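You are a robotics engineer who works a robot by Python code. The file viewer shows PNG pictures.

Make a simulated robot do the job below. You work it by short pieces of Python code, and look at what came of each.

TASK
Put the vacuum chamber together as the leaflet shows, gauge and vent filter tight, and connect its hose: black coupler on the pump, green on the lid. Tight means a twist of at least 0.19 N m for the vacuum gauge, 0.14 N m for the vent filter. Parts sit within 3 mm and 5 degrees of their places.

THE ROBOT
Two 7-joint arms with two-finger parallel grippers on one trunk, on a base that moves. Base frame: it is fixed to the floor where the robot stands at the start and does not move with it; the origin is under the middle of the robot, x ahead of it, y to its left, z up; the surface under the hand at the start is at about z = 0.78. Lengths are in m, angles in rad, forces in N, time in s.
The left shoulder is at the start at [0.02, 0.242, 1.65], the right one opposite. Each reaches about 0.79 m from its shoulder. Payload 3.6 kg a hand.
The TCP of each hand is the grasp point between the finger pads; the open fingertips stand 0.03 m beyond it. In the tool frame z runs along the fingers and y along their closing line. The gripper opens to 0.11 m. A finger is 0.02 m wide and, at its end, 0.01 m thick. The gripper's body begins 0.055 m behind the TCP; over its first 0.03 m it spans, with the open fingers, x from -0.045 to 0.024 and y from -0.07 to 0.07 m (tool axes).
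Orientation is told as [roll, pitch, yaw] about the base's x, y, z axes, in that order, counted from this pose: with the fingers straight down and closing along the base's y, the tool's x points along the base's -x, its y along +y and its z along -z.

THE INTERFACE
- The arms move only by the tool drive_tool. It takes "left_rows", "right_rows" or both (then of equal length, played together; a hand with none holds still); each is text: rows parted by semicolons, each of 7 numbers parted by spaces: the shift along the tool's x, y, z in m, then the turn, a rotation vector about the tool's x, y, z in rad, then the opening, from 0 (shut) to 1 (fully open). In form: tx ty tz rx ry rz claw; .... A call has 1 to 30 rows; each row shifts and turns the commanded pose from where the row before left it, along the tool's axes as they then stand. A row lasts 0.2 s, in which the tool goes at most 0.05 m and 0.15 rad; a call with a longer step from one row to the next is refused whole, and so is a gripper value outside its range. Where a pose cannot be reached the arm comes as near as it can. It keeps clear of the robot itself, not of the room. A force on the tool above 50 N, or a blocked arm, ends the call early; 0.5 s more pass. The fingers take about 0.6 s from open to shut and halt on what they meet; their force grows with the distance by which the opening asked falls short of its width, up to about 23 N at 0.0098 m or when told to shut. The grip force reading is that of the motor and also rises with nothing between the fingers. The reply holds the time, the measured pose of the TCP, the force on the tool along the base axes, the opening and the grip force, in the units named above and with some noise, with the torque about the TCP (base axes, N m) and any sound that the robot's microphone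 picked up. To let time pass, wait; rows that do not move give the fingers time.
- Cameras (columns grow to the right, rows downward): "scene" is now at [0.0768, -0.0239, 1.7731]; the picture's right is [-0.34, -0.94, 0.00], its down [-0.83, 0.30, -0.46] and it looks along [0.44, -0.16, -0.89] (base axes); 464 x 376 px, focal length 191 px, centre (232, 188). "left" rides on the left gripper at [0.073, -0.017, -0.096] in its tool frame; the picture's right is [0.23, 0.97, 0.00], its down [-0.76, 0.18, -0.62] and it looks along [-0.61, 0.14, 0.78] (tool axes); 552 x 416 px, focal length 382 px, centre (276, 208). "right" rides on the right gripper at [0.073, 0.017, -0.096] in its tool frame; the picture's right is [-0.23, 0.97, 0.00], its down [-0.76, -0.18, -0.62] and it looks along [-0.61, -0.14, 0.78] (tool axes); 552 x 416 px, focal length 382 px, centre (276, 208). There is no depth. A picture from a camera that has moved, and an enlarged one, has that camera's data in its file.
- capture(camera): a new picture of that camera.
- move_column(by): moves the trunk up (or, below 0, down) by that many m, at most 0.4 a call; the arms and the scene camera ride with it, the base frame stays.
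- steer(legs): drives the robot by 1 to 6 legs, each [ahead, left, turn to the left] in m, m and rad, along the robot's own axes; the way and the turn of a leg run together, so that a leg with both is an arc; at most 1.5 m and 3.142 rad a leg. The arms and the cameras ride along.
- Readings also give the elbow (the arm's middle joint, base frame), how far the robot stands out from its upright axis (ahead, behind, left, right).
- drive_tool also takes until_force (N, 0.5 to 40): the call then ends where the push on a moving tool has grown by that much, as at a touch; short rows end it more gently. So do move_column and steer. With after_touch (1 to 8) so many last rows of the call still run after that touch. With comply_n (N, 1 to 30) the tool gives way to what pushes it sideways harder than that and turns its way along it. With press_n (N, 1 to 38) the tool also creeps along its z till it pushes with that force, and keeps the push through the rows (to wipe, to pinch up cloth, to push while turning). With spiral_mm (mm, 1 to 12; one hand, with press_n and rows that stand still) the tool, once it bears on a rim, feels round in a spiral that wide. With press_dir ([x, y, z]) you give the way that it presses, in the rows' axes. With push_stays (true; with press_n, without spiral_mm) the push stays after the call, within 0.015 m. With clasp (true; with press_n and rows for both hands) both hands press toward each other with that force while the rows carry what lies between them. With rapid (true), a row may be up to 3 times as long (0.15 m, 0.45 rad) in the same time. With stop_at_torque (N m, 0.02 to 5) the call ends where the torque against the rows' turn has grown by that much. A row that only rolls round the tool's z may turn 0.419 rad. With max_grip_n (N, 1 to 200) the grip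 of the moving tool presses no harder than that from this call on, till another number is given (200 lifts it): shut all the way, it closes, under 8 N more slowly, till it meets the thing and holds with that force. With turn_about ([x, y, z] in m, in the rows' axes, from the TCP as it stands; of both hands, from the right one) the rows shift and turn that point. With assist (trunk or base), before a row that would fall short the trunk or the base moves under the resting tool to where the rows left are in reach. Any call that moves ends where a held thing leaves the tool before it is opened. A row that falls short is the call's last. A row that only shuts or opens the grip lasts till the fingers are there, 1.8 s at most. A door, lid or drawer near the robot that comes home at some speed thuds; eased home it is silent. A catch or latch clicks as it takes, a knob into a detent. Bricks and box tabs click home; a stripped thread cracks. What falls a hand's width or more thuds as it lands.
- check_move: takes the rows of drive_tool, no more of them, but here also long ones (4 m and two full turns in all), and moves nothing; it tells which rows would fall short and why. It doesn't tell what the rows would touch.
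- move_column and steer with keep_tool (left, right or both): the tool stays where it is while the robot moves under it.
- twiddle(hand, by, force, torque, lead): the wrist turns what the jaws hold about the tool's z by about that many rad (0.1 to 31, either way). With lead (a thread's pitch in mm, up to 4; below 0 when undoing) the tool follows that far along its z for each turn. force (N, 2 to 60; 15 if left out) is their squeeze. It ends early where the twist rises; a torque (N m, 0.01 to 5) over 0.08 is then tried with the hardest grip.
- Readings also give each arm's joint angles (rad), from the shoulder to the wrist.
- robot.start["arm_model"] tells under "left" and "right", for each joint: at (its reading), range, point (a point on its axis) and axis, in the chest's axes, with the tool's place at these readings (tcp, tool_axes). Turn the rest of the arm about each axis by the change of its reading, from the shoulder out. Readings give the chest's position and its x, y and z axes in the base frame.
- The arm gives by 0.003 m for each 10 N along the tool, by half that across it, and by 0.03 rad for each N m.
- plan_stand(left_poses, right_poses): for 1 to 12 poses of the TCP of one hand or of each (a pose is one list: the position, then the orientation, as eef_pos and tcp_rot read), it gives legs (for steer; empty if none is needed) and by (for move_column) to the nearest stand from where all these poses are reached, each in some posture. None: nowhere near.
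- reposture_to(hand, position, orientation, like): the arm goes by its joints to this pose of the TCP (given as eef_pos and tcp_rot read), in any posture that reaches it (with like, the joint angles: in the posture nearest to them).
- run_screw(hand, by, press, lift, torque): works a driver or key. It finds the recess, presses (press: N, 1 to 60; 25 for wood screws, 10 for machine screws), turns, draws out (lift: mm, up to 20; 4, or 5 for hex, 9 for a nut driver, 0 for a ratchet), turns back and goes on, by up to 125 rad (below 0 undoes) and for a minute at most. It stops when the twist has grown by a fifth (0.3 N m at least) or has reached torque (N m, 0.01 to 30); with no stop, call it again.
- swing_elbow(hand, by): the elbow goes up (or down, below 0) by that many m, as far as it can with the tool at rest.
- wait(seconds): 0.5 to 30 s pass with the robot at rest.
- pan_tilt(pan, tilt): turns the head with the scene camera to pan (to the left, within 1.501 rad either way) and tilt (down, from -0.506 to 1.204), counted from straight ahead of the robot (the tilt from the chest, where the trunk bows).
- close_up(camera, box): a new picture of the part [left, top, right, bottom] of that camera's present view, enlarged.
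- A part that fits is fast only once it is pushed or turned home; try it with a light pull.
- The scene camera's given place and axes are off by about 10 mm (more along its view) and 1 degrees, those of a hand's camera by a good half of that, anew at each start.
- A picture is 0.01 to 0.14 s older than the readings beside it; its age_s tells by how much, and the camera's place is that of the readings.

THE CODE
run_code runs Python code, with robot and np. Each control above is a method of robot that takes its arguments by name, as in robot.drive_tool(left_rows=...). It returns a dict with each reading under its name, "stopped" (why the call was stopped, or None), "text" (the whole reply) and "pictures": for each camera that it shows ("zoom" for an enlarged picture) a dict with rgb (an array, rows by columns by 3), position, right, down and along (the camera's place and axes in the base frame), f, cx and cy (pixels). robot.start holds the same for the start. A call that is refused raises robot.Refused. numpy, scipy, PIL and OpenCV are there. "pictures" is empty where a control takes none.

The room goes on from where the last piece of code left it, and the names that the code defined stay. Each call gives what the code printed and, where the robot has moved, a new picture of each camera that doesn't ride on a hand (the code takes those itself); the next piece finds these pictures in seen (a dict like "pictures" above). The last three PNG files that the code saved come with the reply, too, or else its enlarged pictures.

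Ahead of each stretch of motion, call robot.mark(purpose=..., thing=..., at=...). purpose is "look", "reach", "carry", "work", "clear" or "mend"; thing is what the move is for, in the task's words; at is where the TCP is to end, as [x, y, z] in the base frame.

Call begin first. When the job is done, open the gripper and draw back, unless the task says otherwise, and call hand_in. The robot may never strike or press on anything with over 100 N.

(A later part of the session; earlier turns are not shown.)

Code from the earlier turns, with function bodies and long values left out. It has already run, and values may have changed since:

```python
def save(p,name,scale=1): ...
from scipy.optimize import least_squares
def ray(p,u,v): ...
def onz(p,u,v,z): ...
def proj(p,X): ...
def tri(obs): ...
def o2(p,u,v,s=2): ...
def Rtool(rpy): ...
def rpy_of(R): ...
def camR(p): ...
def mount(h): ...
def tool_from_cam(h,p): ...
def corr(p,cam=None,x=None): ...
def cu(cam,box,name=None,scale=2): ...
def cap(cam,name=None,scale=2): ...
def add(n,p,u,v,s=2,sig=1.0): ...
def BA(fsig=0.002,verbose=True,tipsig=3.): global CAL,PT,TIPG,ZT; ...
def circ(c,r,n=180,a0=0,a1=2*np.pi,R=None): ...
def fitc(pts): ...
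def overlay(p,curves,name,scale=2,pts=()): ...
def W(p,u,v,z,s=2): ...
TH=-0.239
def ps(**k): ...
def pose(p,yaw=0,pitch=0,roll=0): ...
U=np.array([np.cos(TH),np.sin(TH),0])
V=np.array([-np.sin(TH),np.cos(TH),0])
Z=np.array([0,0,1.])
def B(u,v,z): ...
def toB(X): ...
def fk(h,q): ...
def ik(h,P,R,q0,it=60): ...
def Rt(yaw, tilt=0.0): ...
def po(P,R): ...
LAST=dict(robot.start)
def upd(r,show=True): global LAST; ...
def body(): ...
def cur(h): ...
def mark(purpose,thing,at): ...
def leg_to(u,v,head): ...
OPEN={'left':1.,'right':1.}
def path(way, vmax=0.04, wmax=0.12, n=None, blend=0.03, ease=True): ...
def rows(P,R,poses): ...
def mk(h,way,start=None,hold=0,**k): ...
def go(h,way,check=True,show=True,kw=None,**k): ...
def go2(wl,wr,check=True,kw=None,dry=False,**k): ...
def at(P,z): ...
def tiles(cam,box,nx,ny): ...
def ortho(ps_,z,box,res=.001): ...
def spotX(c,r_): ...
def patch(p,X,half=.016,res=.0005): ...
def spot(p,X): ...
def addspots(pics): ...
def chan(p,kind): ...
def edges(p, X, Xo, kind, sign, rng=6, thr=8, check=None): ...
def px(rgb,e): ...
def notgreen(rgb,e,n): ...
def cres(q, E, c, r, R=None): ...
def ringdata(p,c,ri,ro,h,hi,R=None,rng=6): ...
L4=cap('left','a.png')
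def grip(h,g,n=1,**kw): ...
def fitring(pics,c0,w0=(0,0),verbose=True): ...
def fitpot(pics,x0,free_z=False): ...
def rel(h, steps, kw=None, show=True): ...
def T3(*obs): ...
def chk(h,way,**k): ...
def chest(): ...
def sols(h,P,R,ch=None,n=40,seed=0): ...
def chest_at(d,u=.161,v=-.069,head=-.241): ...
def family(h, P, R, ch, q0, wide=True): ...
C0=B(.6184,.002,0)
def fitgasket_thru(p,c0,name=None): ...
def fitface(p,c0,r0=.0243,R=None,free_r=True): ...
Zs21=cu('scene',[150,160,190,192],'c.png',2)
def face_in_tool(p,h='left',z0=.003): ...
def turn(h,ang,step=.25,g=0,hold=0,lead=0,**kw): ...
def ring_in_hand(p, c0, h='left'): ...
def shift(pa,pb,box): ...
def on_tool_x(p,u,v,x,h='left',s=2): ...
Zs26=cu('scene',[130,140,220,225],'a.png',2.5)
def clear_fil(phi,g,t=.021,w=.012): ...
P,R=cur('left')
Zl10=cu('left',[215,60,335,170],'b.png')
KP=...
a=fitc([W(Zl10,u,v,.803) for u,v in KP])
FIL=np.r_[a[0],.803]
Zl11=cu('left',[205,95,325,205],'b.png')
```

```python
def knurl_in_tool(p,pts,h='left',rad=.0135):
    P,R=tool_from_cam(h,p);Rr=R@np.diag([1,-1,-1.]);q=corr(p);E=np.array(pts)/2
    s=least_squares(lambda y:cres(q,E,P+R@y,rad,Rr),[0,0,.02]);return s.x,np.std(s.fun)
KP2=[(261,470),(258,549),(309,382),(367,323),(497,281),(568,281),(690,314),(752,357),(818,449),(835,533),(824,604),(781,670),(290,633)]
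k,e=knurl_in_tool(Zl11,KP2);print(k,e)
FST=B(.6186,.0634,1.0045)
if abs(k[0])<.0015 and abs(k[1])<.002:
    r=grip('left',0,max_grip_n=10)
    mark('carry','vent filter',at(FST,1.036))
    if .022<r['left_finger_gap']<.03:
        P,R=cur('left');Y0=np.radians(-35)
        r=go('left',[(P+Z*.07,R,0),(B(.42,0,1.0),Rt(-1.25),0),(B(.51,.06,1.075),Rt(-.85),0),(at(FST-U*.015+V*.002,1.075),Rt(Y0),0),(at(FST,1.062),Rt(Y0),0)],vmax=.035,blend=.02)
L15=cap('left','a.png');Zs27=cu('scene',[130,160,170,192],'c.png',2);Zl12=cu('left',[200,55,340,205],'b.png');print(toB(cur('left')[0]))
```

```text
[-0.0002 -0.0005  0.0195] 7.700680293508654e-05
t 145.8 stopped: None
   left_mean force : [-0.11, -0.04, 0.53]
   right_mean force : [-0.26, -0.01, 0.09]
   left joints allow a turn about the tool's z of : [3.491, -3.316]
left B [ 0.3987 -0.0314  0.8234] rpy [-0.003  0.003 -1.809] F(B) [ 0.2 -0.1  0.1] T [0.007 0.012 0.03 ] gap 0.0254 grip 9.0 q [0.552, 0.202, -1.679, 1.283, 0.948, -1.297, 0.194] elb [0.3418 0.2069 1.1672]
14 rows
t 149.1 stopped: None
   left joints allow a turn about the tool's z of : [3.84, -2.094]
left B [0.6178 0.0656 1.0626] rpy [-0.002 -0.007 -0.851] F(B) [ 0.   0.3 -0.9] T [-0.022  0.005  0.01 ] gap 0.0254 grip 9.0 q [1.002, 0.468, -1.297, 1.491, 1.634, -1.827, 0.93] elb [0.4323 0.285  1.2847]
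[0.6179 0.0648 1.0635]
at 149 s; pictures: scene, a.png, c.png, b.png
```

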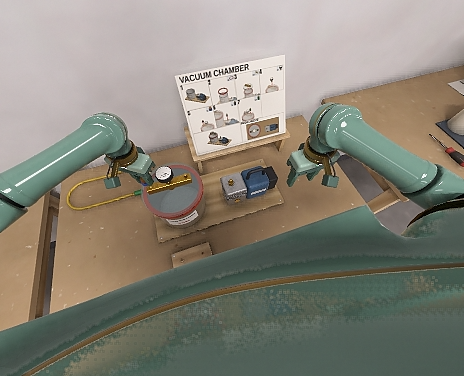

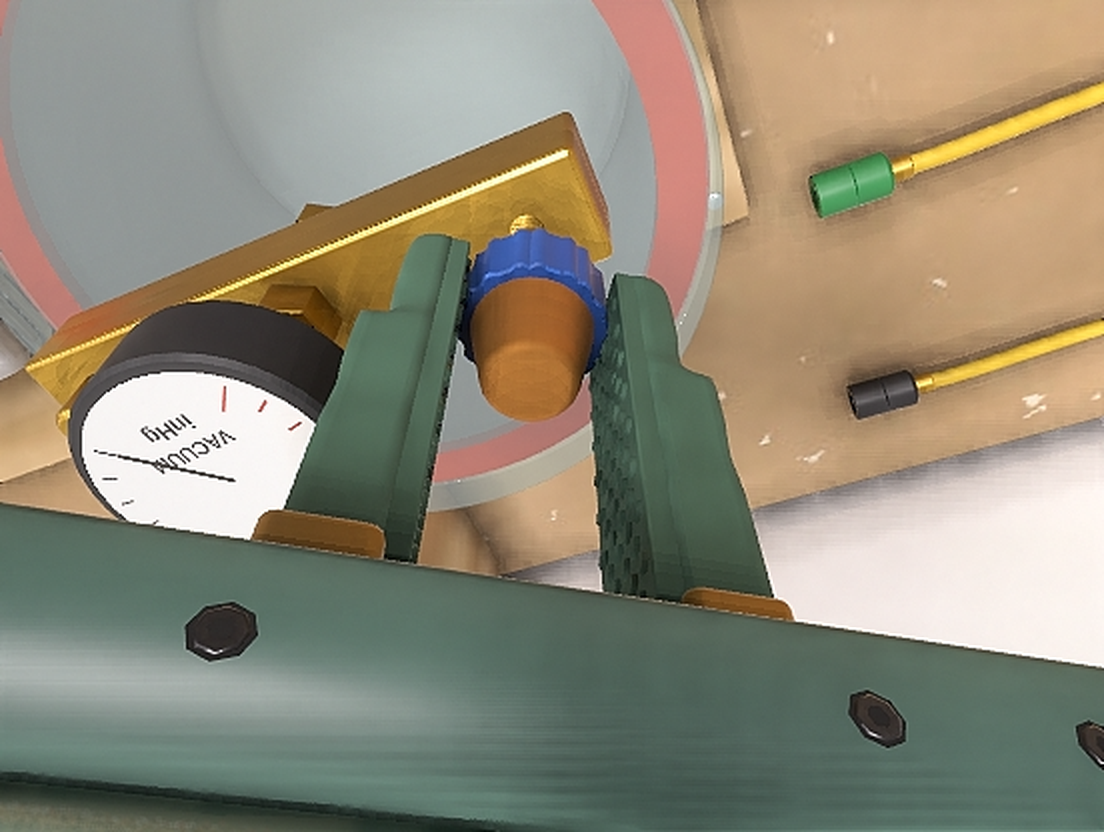

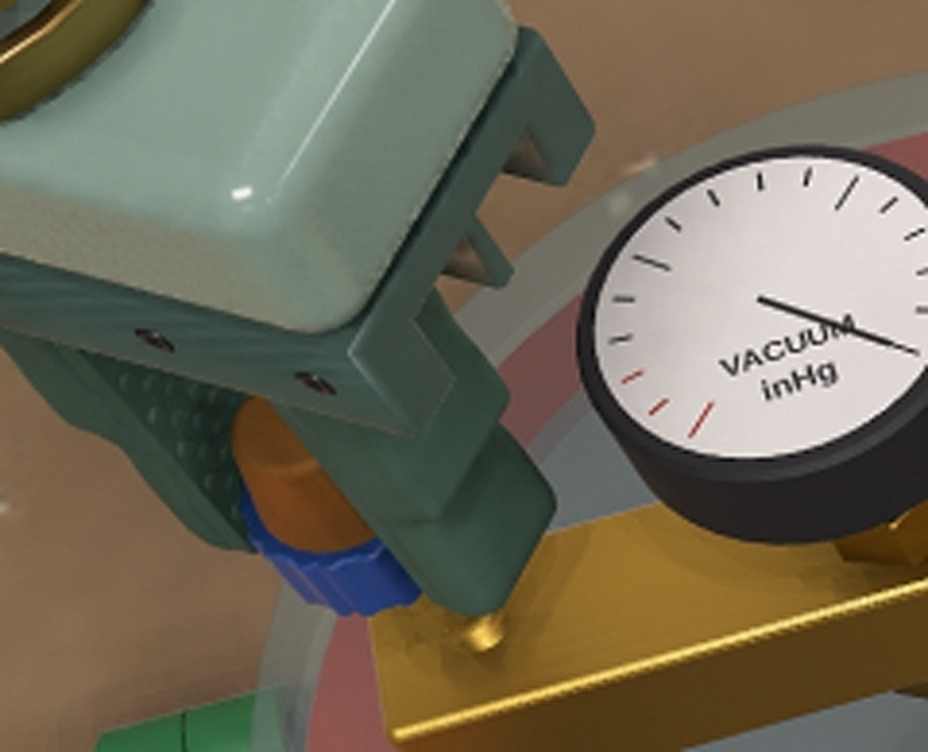

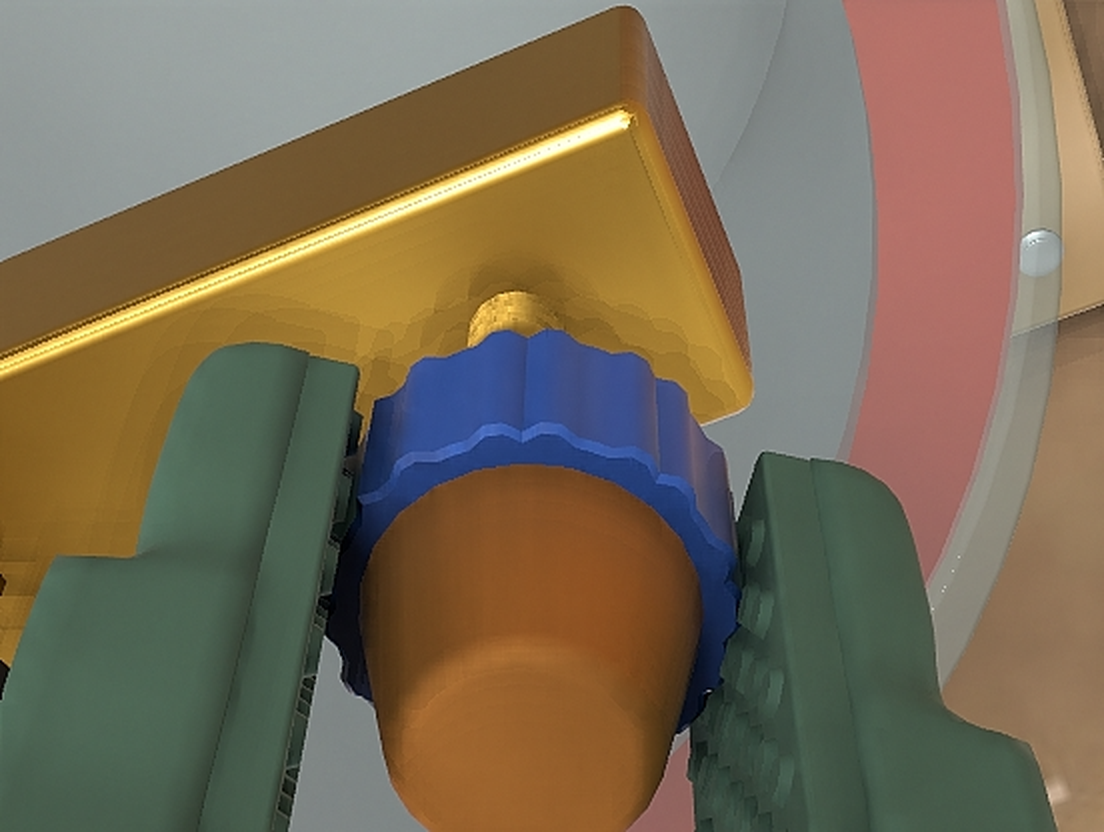

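```python
P,R=cur('left')
k,e=knurl_in_tool(Zl12,[(358,498),(397,459),(497,422),(548,422),(640,452),(685,479),(730,550),(741,610),(327,630),(345,682),(699,715)]);print(k,e)
bot=P+R@(k+[0,0,.0135]);print('filter bottom',toB(bot))
g,n,e=ring_in_hand(L15,at(C0,.945));print('gasket',toB(g),n,e)
for z in (.9955,.9965,.9975):
    pts=[W(Zl12,u,v,z) for u,v in [(468,335),(476,310),(495,294),(514,291),(538,298),(553,313),(560,330)]];a=fitc(pts)
    c1=W(Zl12,640,112,z);c2=W(Zl12,757,406,z);m=(c1+c2)/2-V*.015
    print(z,'stud',toB(np.r_[a[0],z]-bot),a[1],'corners',np.linalg.norm(c1-c2),toB(m-bot))
c,rr,e,n=fitface(L15,B(.619,.0035,1.0545));print('gauge face',toB(c),rr,toB(c+V*.06-bot))
print('scene: stud',toB(W(Zs21,6,598,1.0045)),toB(W(Zs26,305,507,1.0045,2.5)),'filter bottom edge',fitc([W(Zs27,u,v,bot[2]) for u,v in [(305,600),(345,616),(385,612),(415,600)]]))
```

```text
[-0.0004  0.0003  0.0207] 0.000109711519551011
filter bottom [0.6185 0.0646 1.0293]
gasket [ 0.6192 -0.0001  0.9449] 197 0.00011879699633705887
0.9955 stud [ 0.0019 -0.0037 -0.0338] 0.003792914421306128 corners 0.026950297948597712 [ 0.0021 -0.0023 -0.0338]
0.9965 stud [ 0.0015 -0.0035 -0.0328] 0.00376960558766171 corners 0.02678467860190881 [ 0.0017 -0.0022 -0.0328]
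0.9975 stud [ 0.0011 -0.0033 -0.0318] 0.0037462967540981555 corners 0.026619059255219808 [ 0.0012 -0.0021 -0.0318]
gauge face [0.6157 0.0009 1.0545] 0.02097666767369012 [-0.0028 -0.0037  0.0252]
scene: stud [0.6209 0.0626 1.0045] [0.6199 0.0631 1.0045] filter bottom edge (array([ 0.6159, -0.0814]), np.float64(0.012362405514396662), np.float64(3.810482628859513e-05))
at 149 s; pictures: none, as the robot has not moved
```

```python
r=rel('left',[(B(.0010,-.0020,-.006),),(B(.0006,-.0012,-.008),),(B(0,0,-.005),)]+[(B(0,0,-.0025),)]*6,kw=dict(until_force=2.5))
L16=cap('left','a.png');Zs28=cu('scene',[135,165,175,197],'c.png',2);Zl13=cu('left',[200,55,340,205],'b.png')
P,R=cur('left');bot=P+R@(k+[0,0,.0135]);g,n,e=ring_in_hand(L16,at(C0,.945));print('bottom',toB(bot),'gasket',toB(g),n,e,toB(bot-g))
```

```text
t 151.2 stopped: stopped in row 7 (left hand): the force on the tool changed by as much as was asked; the commanded pose now lies on the row's line, as far along as the tool got
   left joints allow a turn about the tool's z of : [3.84, -2.094]
   stopped in row 7 (left hand) : the force on the tool changed by as much as was asked; the commanded pose now lies on the row's line, as far along as the tool got
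left B [0.6194 0.0631 1.0358] rpy [-0.002 -0.005 -0.85 ] F(B) [-1.4  1.   0.6] T [0.032 0.039 0.04 ] gap 0.0254 grip 9.2 q [0.965, 0.433, -1.3, 1.417, 1.569, -1.765, 0.871] elb [0.4263 0.277  1.2693]
bottom [0.6203 0.0618 1.0018] gasket [0.6193 0.0003 0.9432] 182 4.084700733868879e-05 [0.001  0.0615 0.0586]
at 151 s; pictures: scene, a.png, c.png, b.png
```

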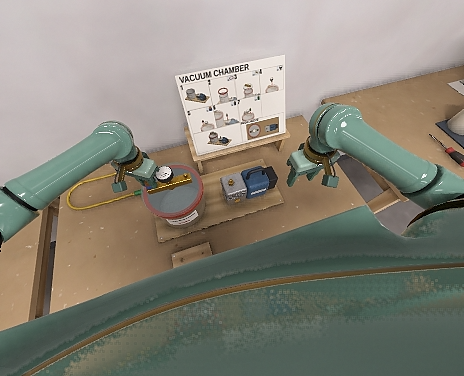

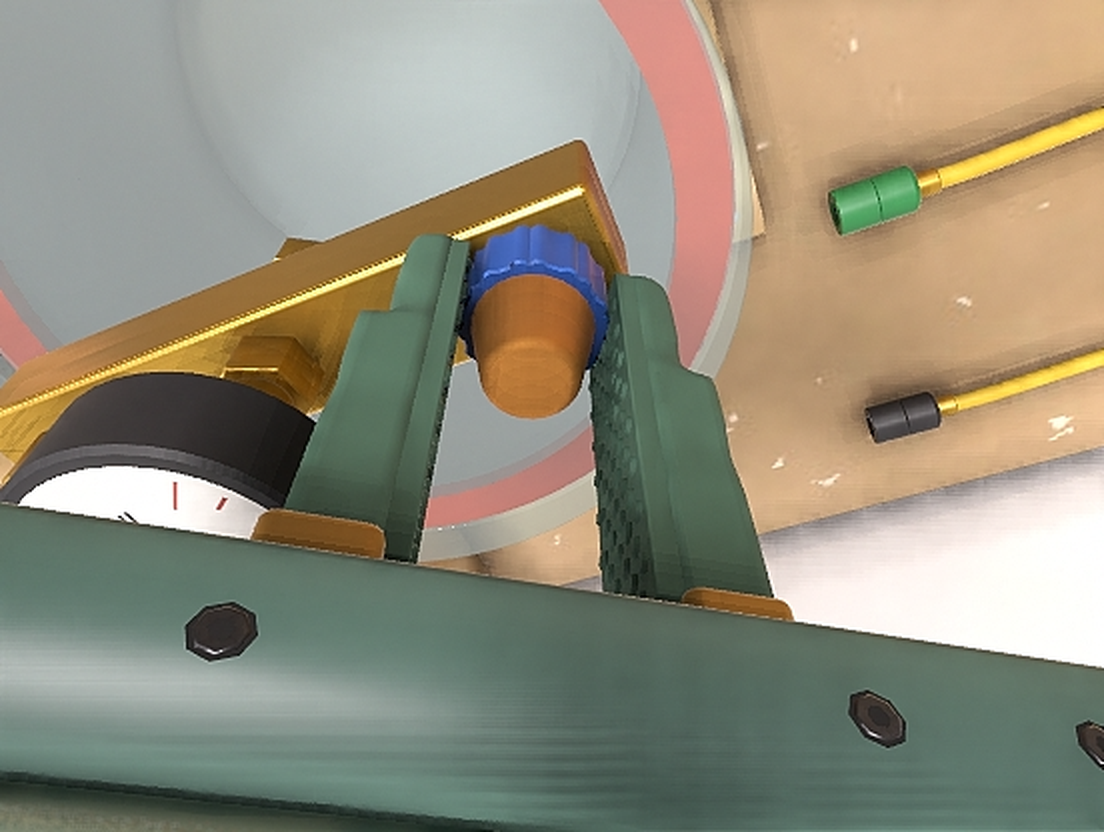

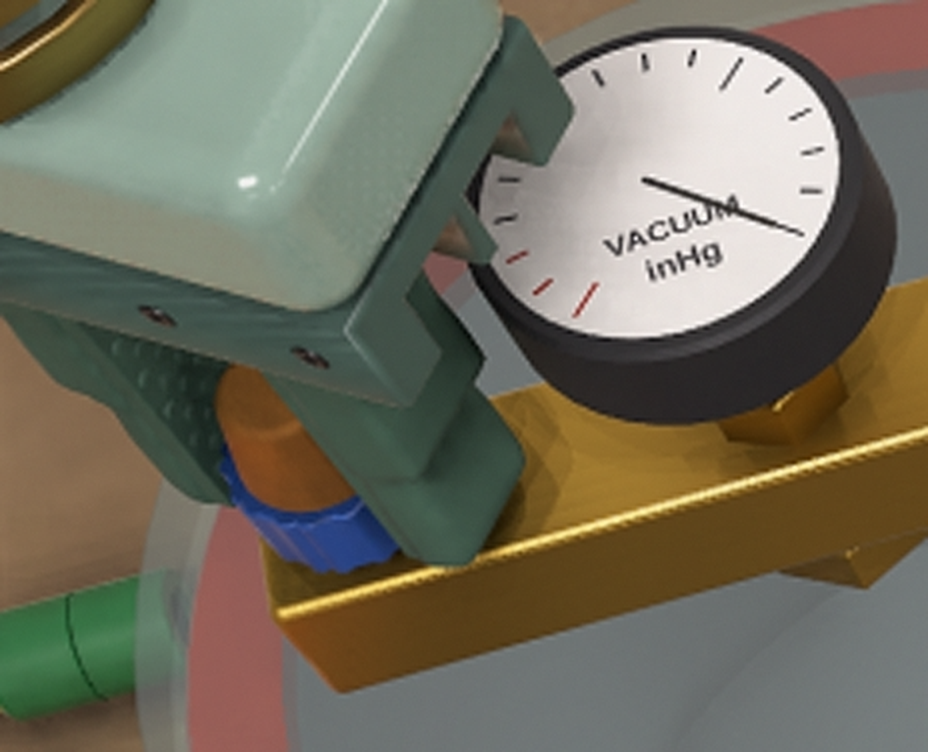

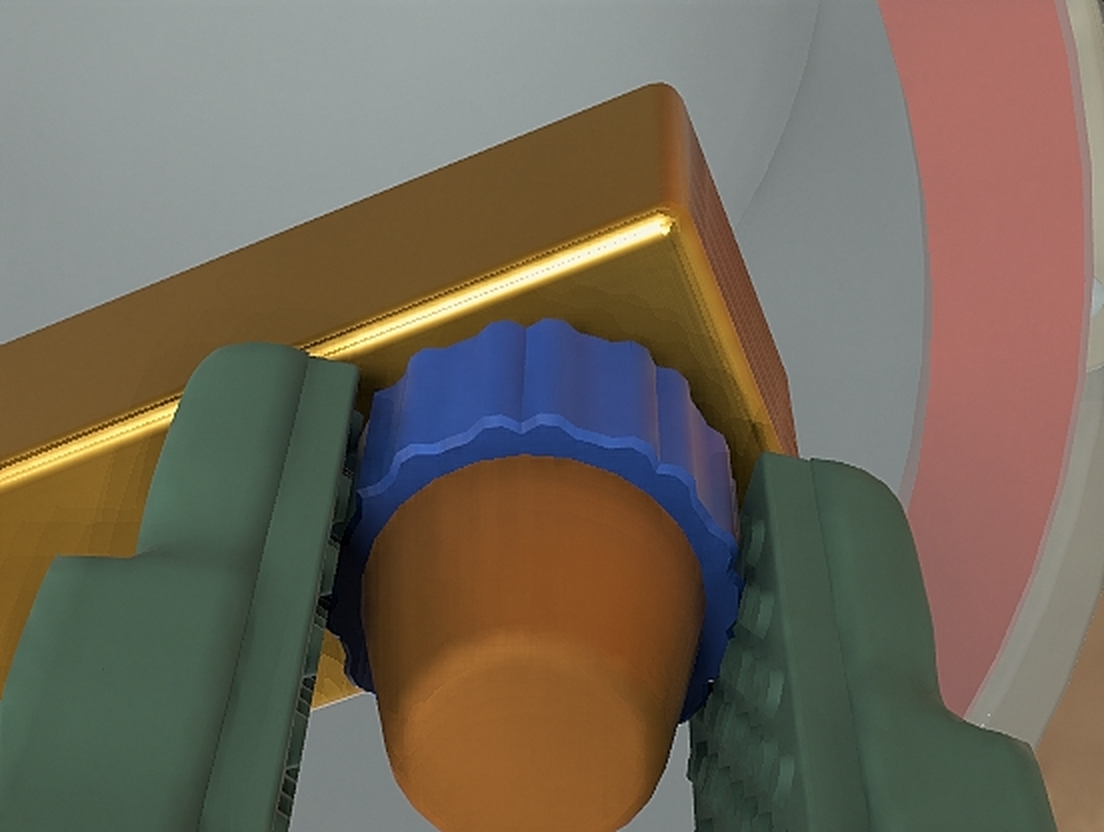

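```python
mark('work','vent filter',at(FST,1.031))
P,R=cur('left');d=R.T@B(-.0005,.0004,0)
rw='; '.join(['%.5f %.5f 0 0 0 0.12 0'%(d[0],d[1])]+['0 0 0 0 0 0.2571 0']*7+['0 0 0 0 0 0 0']*2)
r=upd(robot.drive_tool(left_rows=rw,press_n=3,stop_at_torque=.08),'left')
L17=cap('left','a.png');Zs29=cu('scene',[135,165,175,197],'c.png',2);Zl14=cu('left',[200,55,340,205],'b.png')
P,R=cur('left');bot=P+R@(k+[0,0,.0135]);g,n,e=ring_in_hand(L17,at(C0,.945));print('bottom',toB(bot),'gasket',toB(g),n,e,toB(bot-g))
```

```text
t 153.3 stopped: None
   left_mean force : [-3.77, 0.09, 1.79]
   right_mean force : [-0.17, -0.23, 0.0]
   left joints allow a turn about the tool's z of : [1.92, -4.014]
left B [0.6182 0.0629 1.0353] rpy [ 0.006 -0.004 -2.775] F(B) [-3.9  0.2  2.1] T [0.008 0.177 0.03 ] gap 0.0254 grip 9.0 q [0.963, 0.438, -1.306, 1.424, 1.573, -1.761, -1.051] elb [0.4289 0.2809 1.2709]
bottom [0.6168 0.0614 1.0022] gasket [0.6162 0.0001 0.9444] 332 9.917432228903622e-05 [0.0006 0.0613 0.0578]
at 153 s; pictures: scene, a.png, c.png, b.png
```

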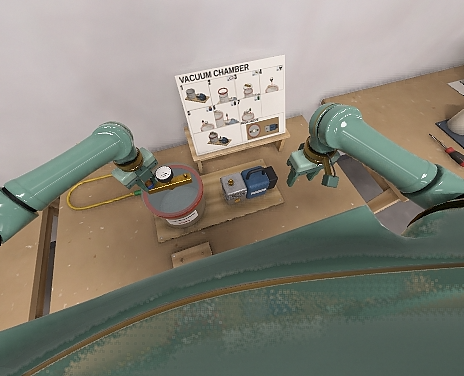

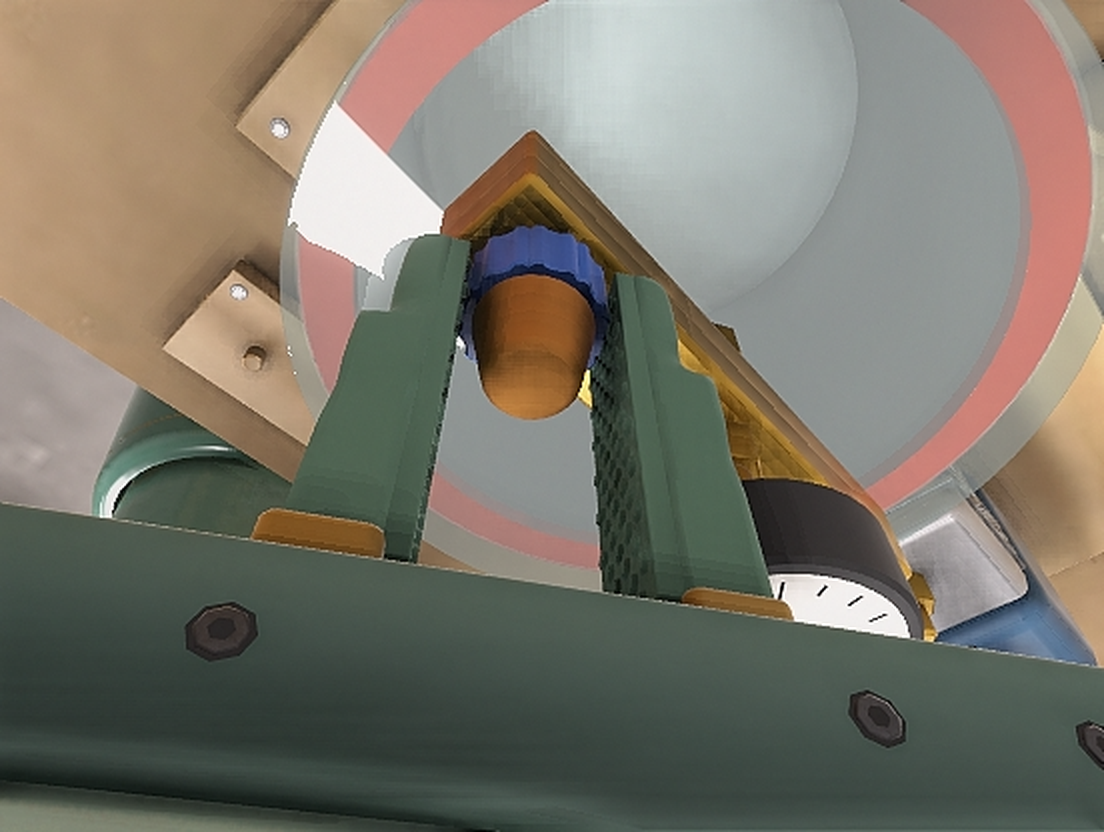

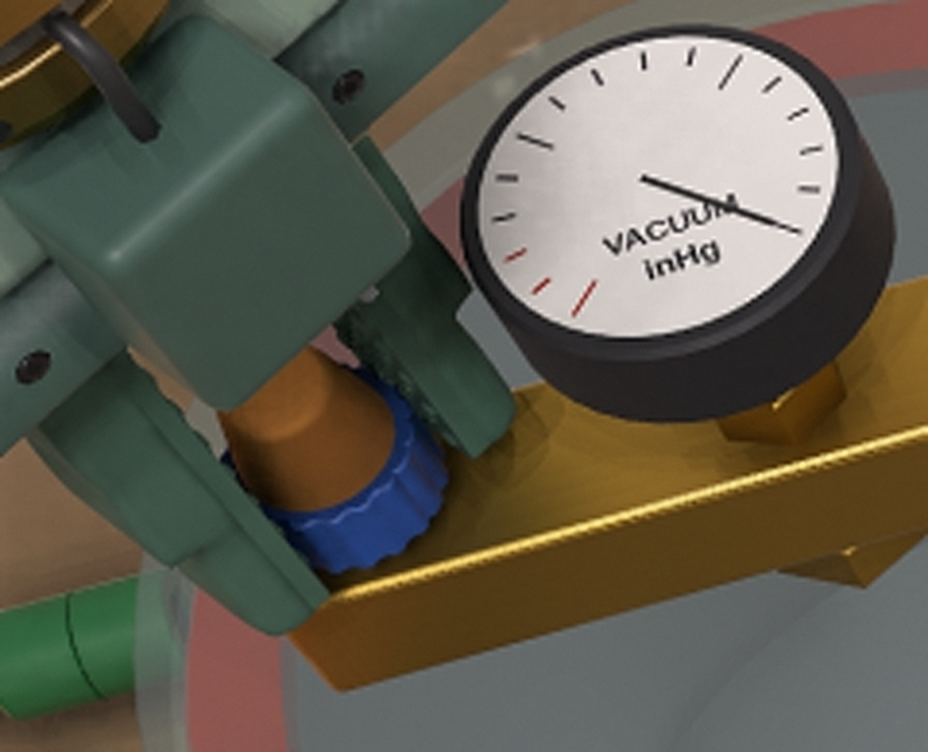

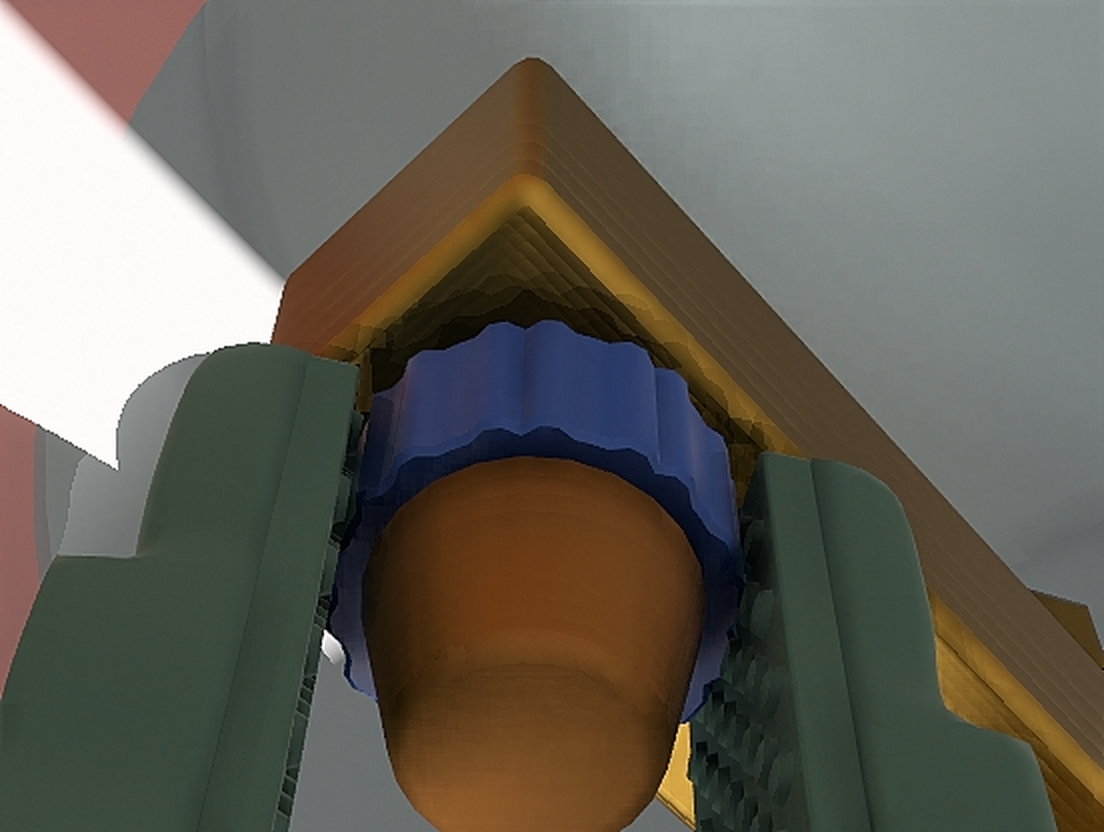

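```python
SW=1.92
def yawB(h='left'): return (LAST[h+'_tcp_rot'][2]-TH+np.pi)%(2*np.pi)-np.pi
def back(trim,to=np.radians(-35),grip_n=10):
    P,R=cur('left');d=R.T@trim;ang=yawB()-to;n=int(np.ceil(abs(ang)/.39))
    rw=['%.5f %.5f %.5f 0 0 0 0.295'%tuple(d),]+['0 0 0 0 0 %.5f 0.295'%(ang/n)]*n+['0 0 0 0 0 0 0']
    rw=['0 0 0 0 0 0 0.295']+['%.5f %.5f %.5f 0 0 %.5f 0.295'%(*d,ang/n*.5)]+['0 0 0 0 0 %.5f 0.295'%(ang/n)]*(n-1)+['0 0 0 0 0 %.5f 0.295'%(ang/n*.5)]+['0 0 0 0 0 0 0']
    return upd(robot.drive_tool(left_rows='; '.join(rw),max_grip_n=grip_n),False)
def fwd(lead=.001,n=7,tq=.07):
    a=SW/n
    return upd(robot.drive_tool(left_rows='; '.join(['0 0 %.6f 0 0 %.5f 0'%(a*lead/2/np.pi,a)]*n),stop_at_torque=tq),False)
def rep(r): return 't %.1f P %s yaw %.0f F %s Tz %.2f gap %.4f grip %.1f %s'%(r['t'],toB(r['left_eef_pos']),np.degrees(yawB()),np.round(toB(r['left_contact_force']),1),r['left_ft_torque'][2],r['left_finger_gap'],r['left_gripper_force'],r['stopped'])
trim=B(-.0005,0,.0006);NST=1
for i in range(4):
    r=back(trim);print('back',rep(r));trim=Z*0
    if r['stopped'] or r['left_finger_gap']<.02: break
    r=fwd();NST+=1;print('fwd ',rep(r))
    if r['stopped']: break
L18=cap('left');Zs30=cu('scene',[135,165,175,197],'c.png',2);Zl15=cu('left',[200,55,340,205],'b.png')
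P,R=cur('left');g,n,e=ring_in_hand(L18,at(C0,.945));print('gasket',toB(g),n,e,toB(P+R@(k+[0,0,.0135])-g))
print('filter',shift(Zs29,Zs30,(130,235,215,290)),'gauge',shift(Zs29,Zs30,(260,60,420,170)))
```

```text
back t 156.1 P [0.6182 0.0628 1.035 ] yaw -35 F [ 1.5  1.8 -0.3] Tz -0.05 gap 0.0254 grip 8.6 None
fwd  t 157.9 P [0.618  0.062  1.0345] yaw -145 F [-0.8  0.3 -0.2] Tz 0.03 gap 0.0254 grip 9.3 None
back t 160.7 P [0.6195 0.0626 1.0353] yaw -35 F [-0.2  2.4  1.4] Tz -0.03 gap 0.0256 grip 8.9 None
fwd  t 162.5 P [0.6191 0.0624 1.035 ] yaw -145 F [-1.7  0.5  0.2] Tz 0.03 gap 0.0253 grip 8.2 None
back t 165.3 P [0.6199 0.0623 1.035 ] yaw -35 F [ 1.4  1.4 -0.9] Tz 0.02 gap 0.0254 grip 8.4 None
fwd  t 167.1 P [0.6179 0.0627 1.0339] yaw -145 F [-1.6  1.2  0.4] Tz 0.02 gap 0.0252 grip 8.3 None
back t 170.1 P [0.6195 0.0631 1.0358] yaw -35 F [3.2 0.8 2.1] Tz 0.01 gap 0.0259 grip 8.2 None
fwd  t 171.9 P [0.6178 0.0618 1.0349] yaw -145 F [-1.2  1.7  0.2] Tz 0.03 gap 0.0252 grip 9.5 None
gasket [ 0.615  -0.0005  0.9442] 334 0.00012493908774588447 [0.0013 0.062  0.057 ]
filter (array([1.8694, 0.6877]), np.float32(0.89903015)) gauge (array([2.2852, 0.3586]), np.float32(0.98430705))
at 172 s; pictures: scene, c.png, b.png
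```

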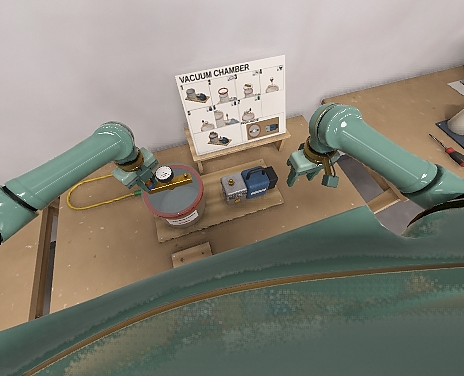

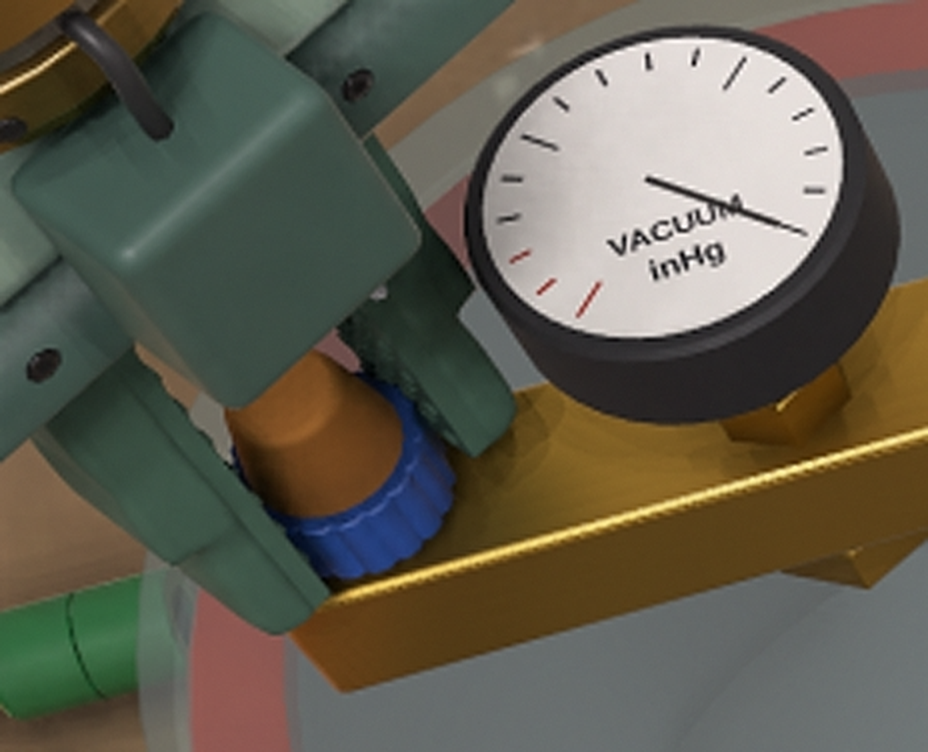

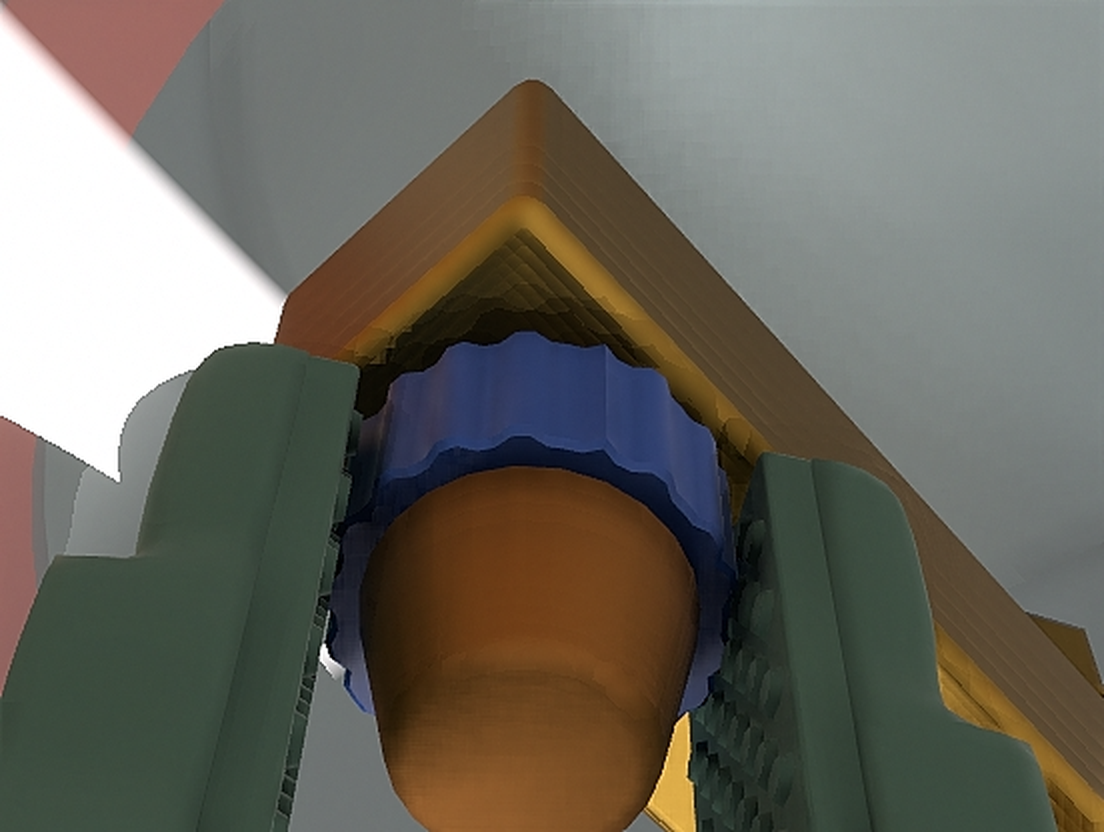

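```python
trim=B(0,.0002,0)
for i in range(9):
    r=back(trim);print('back',rep(r));trim=Z*0
    if r['stopped'] or r['left_finger_gap']<.02: break
    r=fwd(lead=.0012);NST+=1;print('fwd ',rep(r))
    if r['stopped'] or r['left_ft_torque'][2]>.09 or np.linalg.norm(r['left_contact_force'])>7: break
print(NST,r['text'][-300:])
L19=cap('left');Zs31=cu('scene',[135,165,175,197],'c.png',2);Zl16=cu('left',[200,55,340,205],'b.png')
P,R=cur('left');g,n,e=ring_in_hand(L19,at(C0,.945));print('gasket',toB(g),n,e,toB(P+R@(k+[0,0,.0135])-g))
```

```text
back t 174.7 P [0.618  0.0623 1.0351] yaw -35 F [-0.8  0.8  1.4] Tz -0.02 gap 0.0256 grip 8.0 None
fwd  t 176.7 P [0.6179 0.062  1.0347] yaw -145 F [0.2 2.1 1.2] Tz -0.01 gap 0.0252 grip 9.1 None
back t 179.5 P [0.618  0.0622 1.0353] yaw -35 F [0.3 1.8 0.1] Tz -0.02 gap 0.0257 grip 8.0 None
fwd  t 181.4 P [0.6176 0.062  1.035 ] yaw -145 F [-2.2  2.6  0. ] Tz -0.01 gap 0.0252 grip 8.5 None
back t 184.1 P [0.6182 0.0621 1.0351] yaw -35 F [-0.9  1.9  1.2] Tz -0.02 gap 0.0258 grip 8.6 None
fwd  t 186.0 P [0.6184 0.0628 1.0343] yaw -145 F [-0.9  0.4  0.3] Tz 0.02 gap 0.0253 grip 8.3 None
back t 188.8 P [0.6187 0.0629 1.0331] yaw -35 F [0.3 0.8 0.8] Tz -0.07 gap 0.0250 grip 9.0 None
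fwd  t 190.7 P [0.6182 0.0628 1.0327] yaw -145 F [-0.5 -0.1  0.8] Tz 0.01 gap 0.0251 grip 9.5 None
back t 193.2 P [0.6186 0.0634 1.0317] yaw -35 F [-0.9  2.1  0.9] Tz -0.03 gap 0.0256 grip 9.1 None
fwd  t 195.0 P [0.6182 0.0632 1.0313] yaw -145 F [-1.2  1.   0.1] Tz 0.01 gap 0.0257 grip 9.1 None
back t 197.8 P [0.6187 0.0635 1.0312] yaw -35 F [-1.   1.1  1.2] Tz -0.01 gap 0.0255 grip 8.8 None
fwd  t 199.6 P [0.6189 0.0624 1.0312] yaw -145 F [-1.2 -0.5  0.7] Tz 0.02 gap 0.0254 grip 8.3 None
back t 202.8 P [0.6195 0.0622 1.0307] yaw -35 F [ 1.8 -1.   0.6] Tz -0.05 gap 0.0253 grip 9.0 None
fwd  t 204.6 P [0.6179 0.0613 1.0311] yaw -145 F [-1.1  2.2  0.8] Tz 0.02 gap 0.0256 grip 8.6 None
back t 207.6 P [0.6181 0.0617 1.031 ] yaw -35 F [ 1.2  2.2 -1.1] Tz -0.02 gap 0.0257 grip 8.8 None
fwd  t 209.5 P [0.6179 0.0613 1.0306] yaw -145 F [-0.4  1.5  1.4] Tz 0.02 gap 0.0255 grip 8.3 None
back t 212.4 P [0.6184 0.0613 1.0306] yaw -35 F [-1.1  0.   1.9] Tz -0.02 gap 0.0255 grip 8.7 None
fwd  t 213.3 P [0.618  0.0616 1.0306] yaw -50 F [-1.1 -0.8  0.9] Tz -0.12 gap 0.0255 grip 8.6 stopped in row 3 (left hand): the torque grew by the amount asked; the commanded pose is now the measured one
14 17, 0.317, 0.42, 0.559]
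chest position: [0.1445, -0.106, 1.4362]
chest axes: [[0.9711, -0.2382, -0.0152], [0.2382, 0.9712, 0.0001], [0.0147, -0.0037, 0.9999]]
head pan, tilt: [-0.344, 1.089]
stopped in row 3 (left hand): the torque grew by the amount asked; the commanded pose is now the measured one
gasket [ 0.6188 -0.0008  0.9445] 211 9.013834932046494e-05 [-0.0006  0.0628  0.0523]
at 213 s; pictures: scene, c.png, b.png
```

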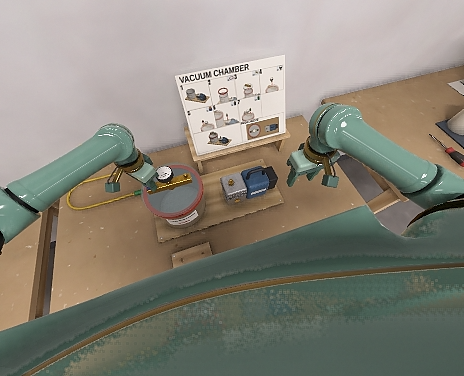

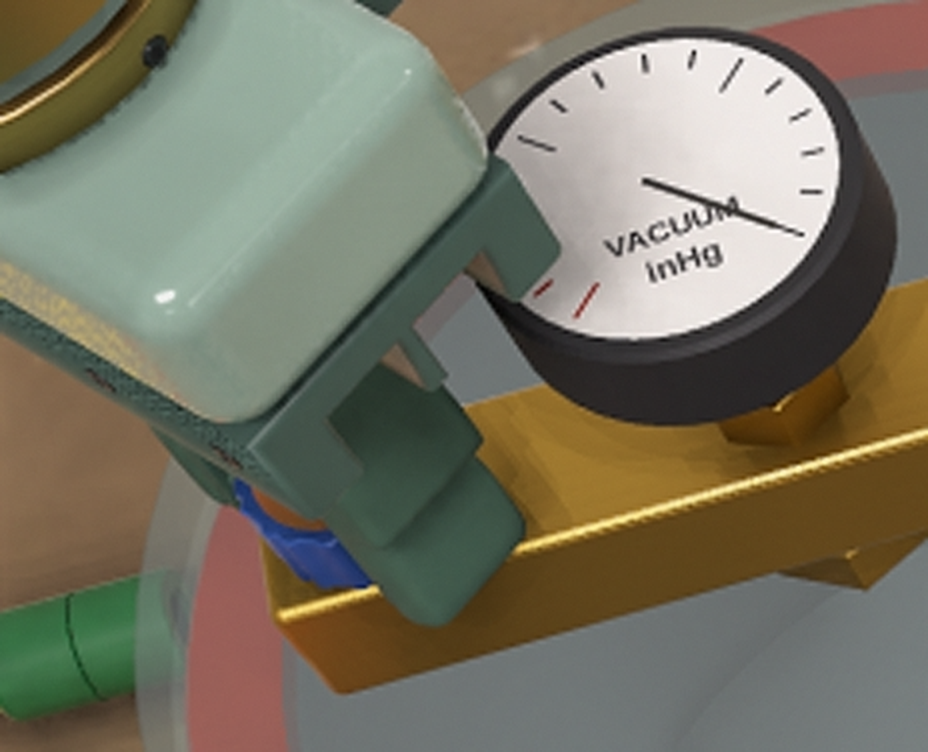

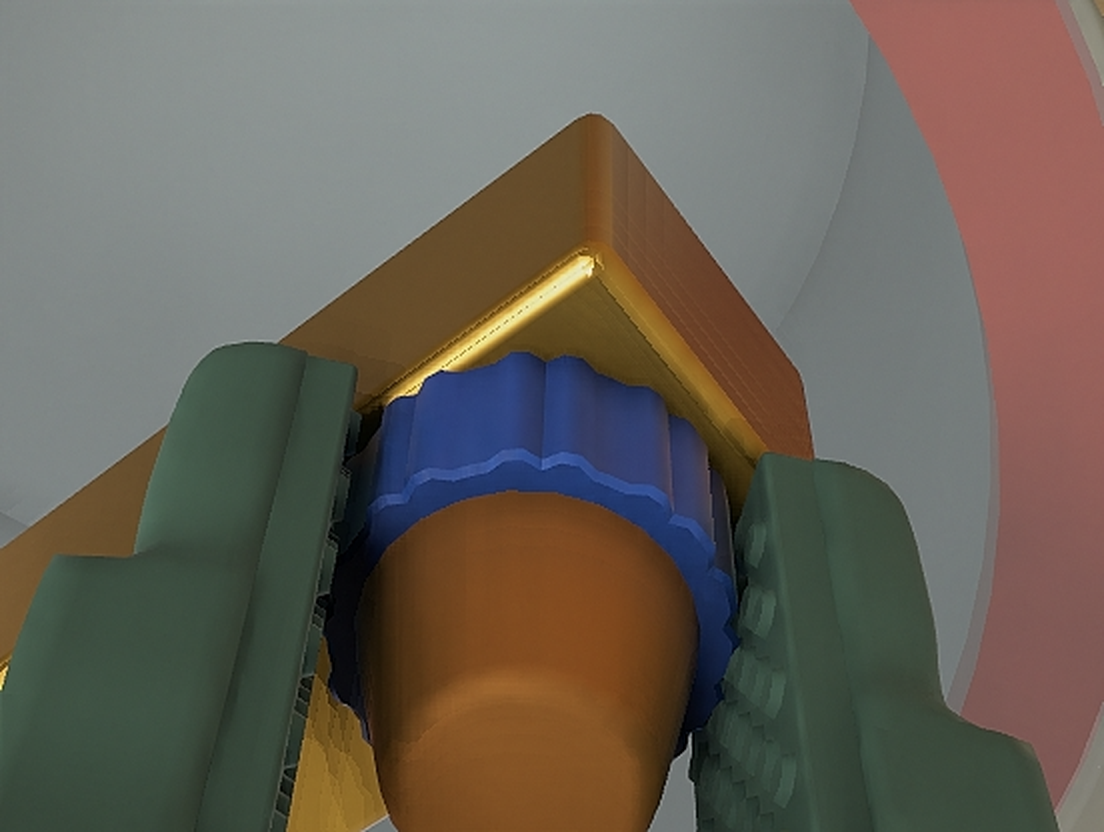

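```python
a=.03;hist=[]
for i in range(14):
    r=upd(robot.drive_tool(left_rows='0 0 0 0 0 %.4f 0'%a,max_grip_n=14),False);tz=r['left_ft_torque'][2];hist.append(tz);print(a,rep(r),r['left_tcp_rot'][2])
    if tz>=.19 or r['stopped']: break
    a=.03 if tz<.12 else .02
Zl17=cu('left',[200,55,340,205],'b.png')
```

```text
0.03 t 213.9 P [0.6181 0.0614 1.0306] yaw -51 F [-0.9 -0.   1.3] Tz 0.10 gap 0.0252 grip 12.9 None -1.13
0.03 t 214.5 P [0.618  0.0615 1.0306] yaw -53 F [ 2.  -0.6  0.9] Tz 0.12 gap 0.0252 grip 13.0 None -1.161
0.02 t 216.0 P [0.6181 0.0616 1.0306] yaw -54 F [ 0.9 -1.6 -2.9] Tz 0.13 gap 0.0251 grip 12.0 None -1.182
0.02 t 216.6 P [0.6181 0.0617 1.0306] yaw -55 F [ 0.5 -0.5 -3.7] Tz 0.16 gap 0.0251 grip 12.7 None -1.2
0.02 t 217.1 P [0.6179 0.0617 1.0306] yaw -56 F [ 2.  -2.1 -3.5] Tz 0.15 gap 0.0252 grip 13.0 None -1.214
0.02 t 217.6 P [0.6179 0.0617 1.0306] yaw -57 F [-0.8 -0.6 -3. ] Tz 0.15 gap 0.0253 grip 13.2 None -1.239
0.02 t 218.0 P [0.6179 0.0617 1.0306] yaw -58 F [ 0.1 -0.4 -2. ] Tz 0.22 gap 0.0253 grip 13.2 None -1.26
at 218 s; pictures: scene, b.png
```

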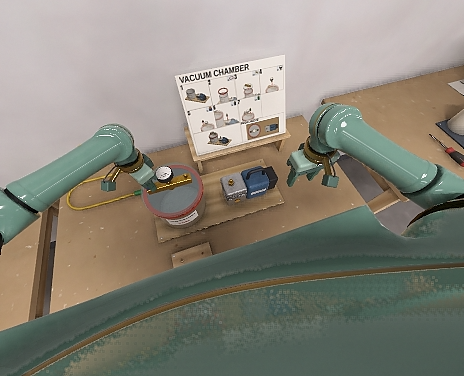

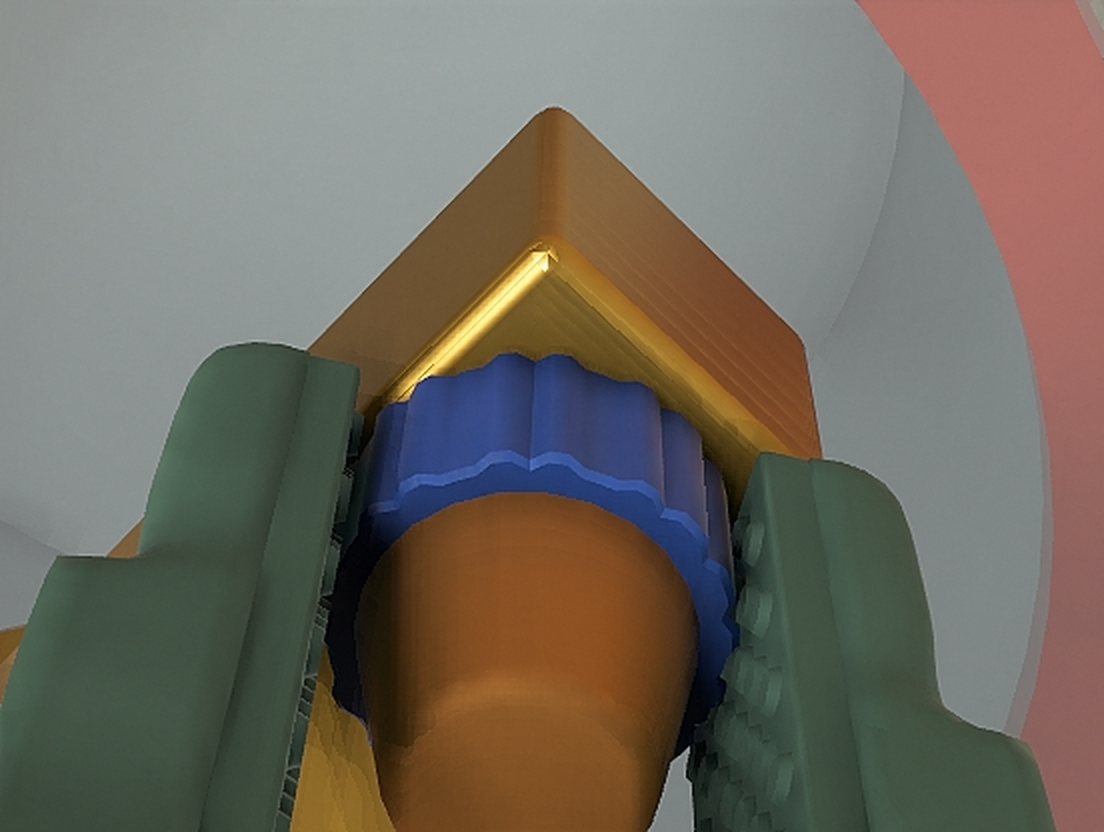

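```python
r=upd(robot.drive_tool(left_rows='0 0 0 0 0 0.02 0',max_grip_n=14),False);print(rep(r))
r=upd(robot.wait(seconds=.5),False);print(rep(r))
Zs32=cu('scene',[130,140,220,225],'a.png',2.5);Zl18=cu('left',[200,55,340,205],'b.png')
TSH=tiles('scene',[55,150,165,220],1,1);save(TSH[0],'c.png',2.5)
```

```text
t 218.5 P [0.6179 0.0617 1.0306] yaw -60 F [ 0.8 -0.9 -1.2] Tz 0.21 gap 0.0253 grip 13.1 None
t 219.0 P [0.6179 0.0617 1.0306] yaw -60 F [ 1.4 -0.3  0.9] Tz 0.19 gap 0.0253 grip 12.8 None
at 219 s; pictures: scene, a.png, b.png, c.png
```

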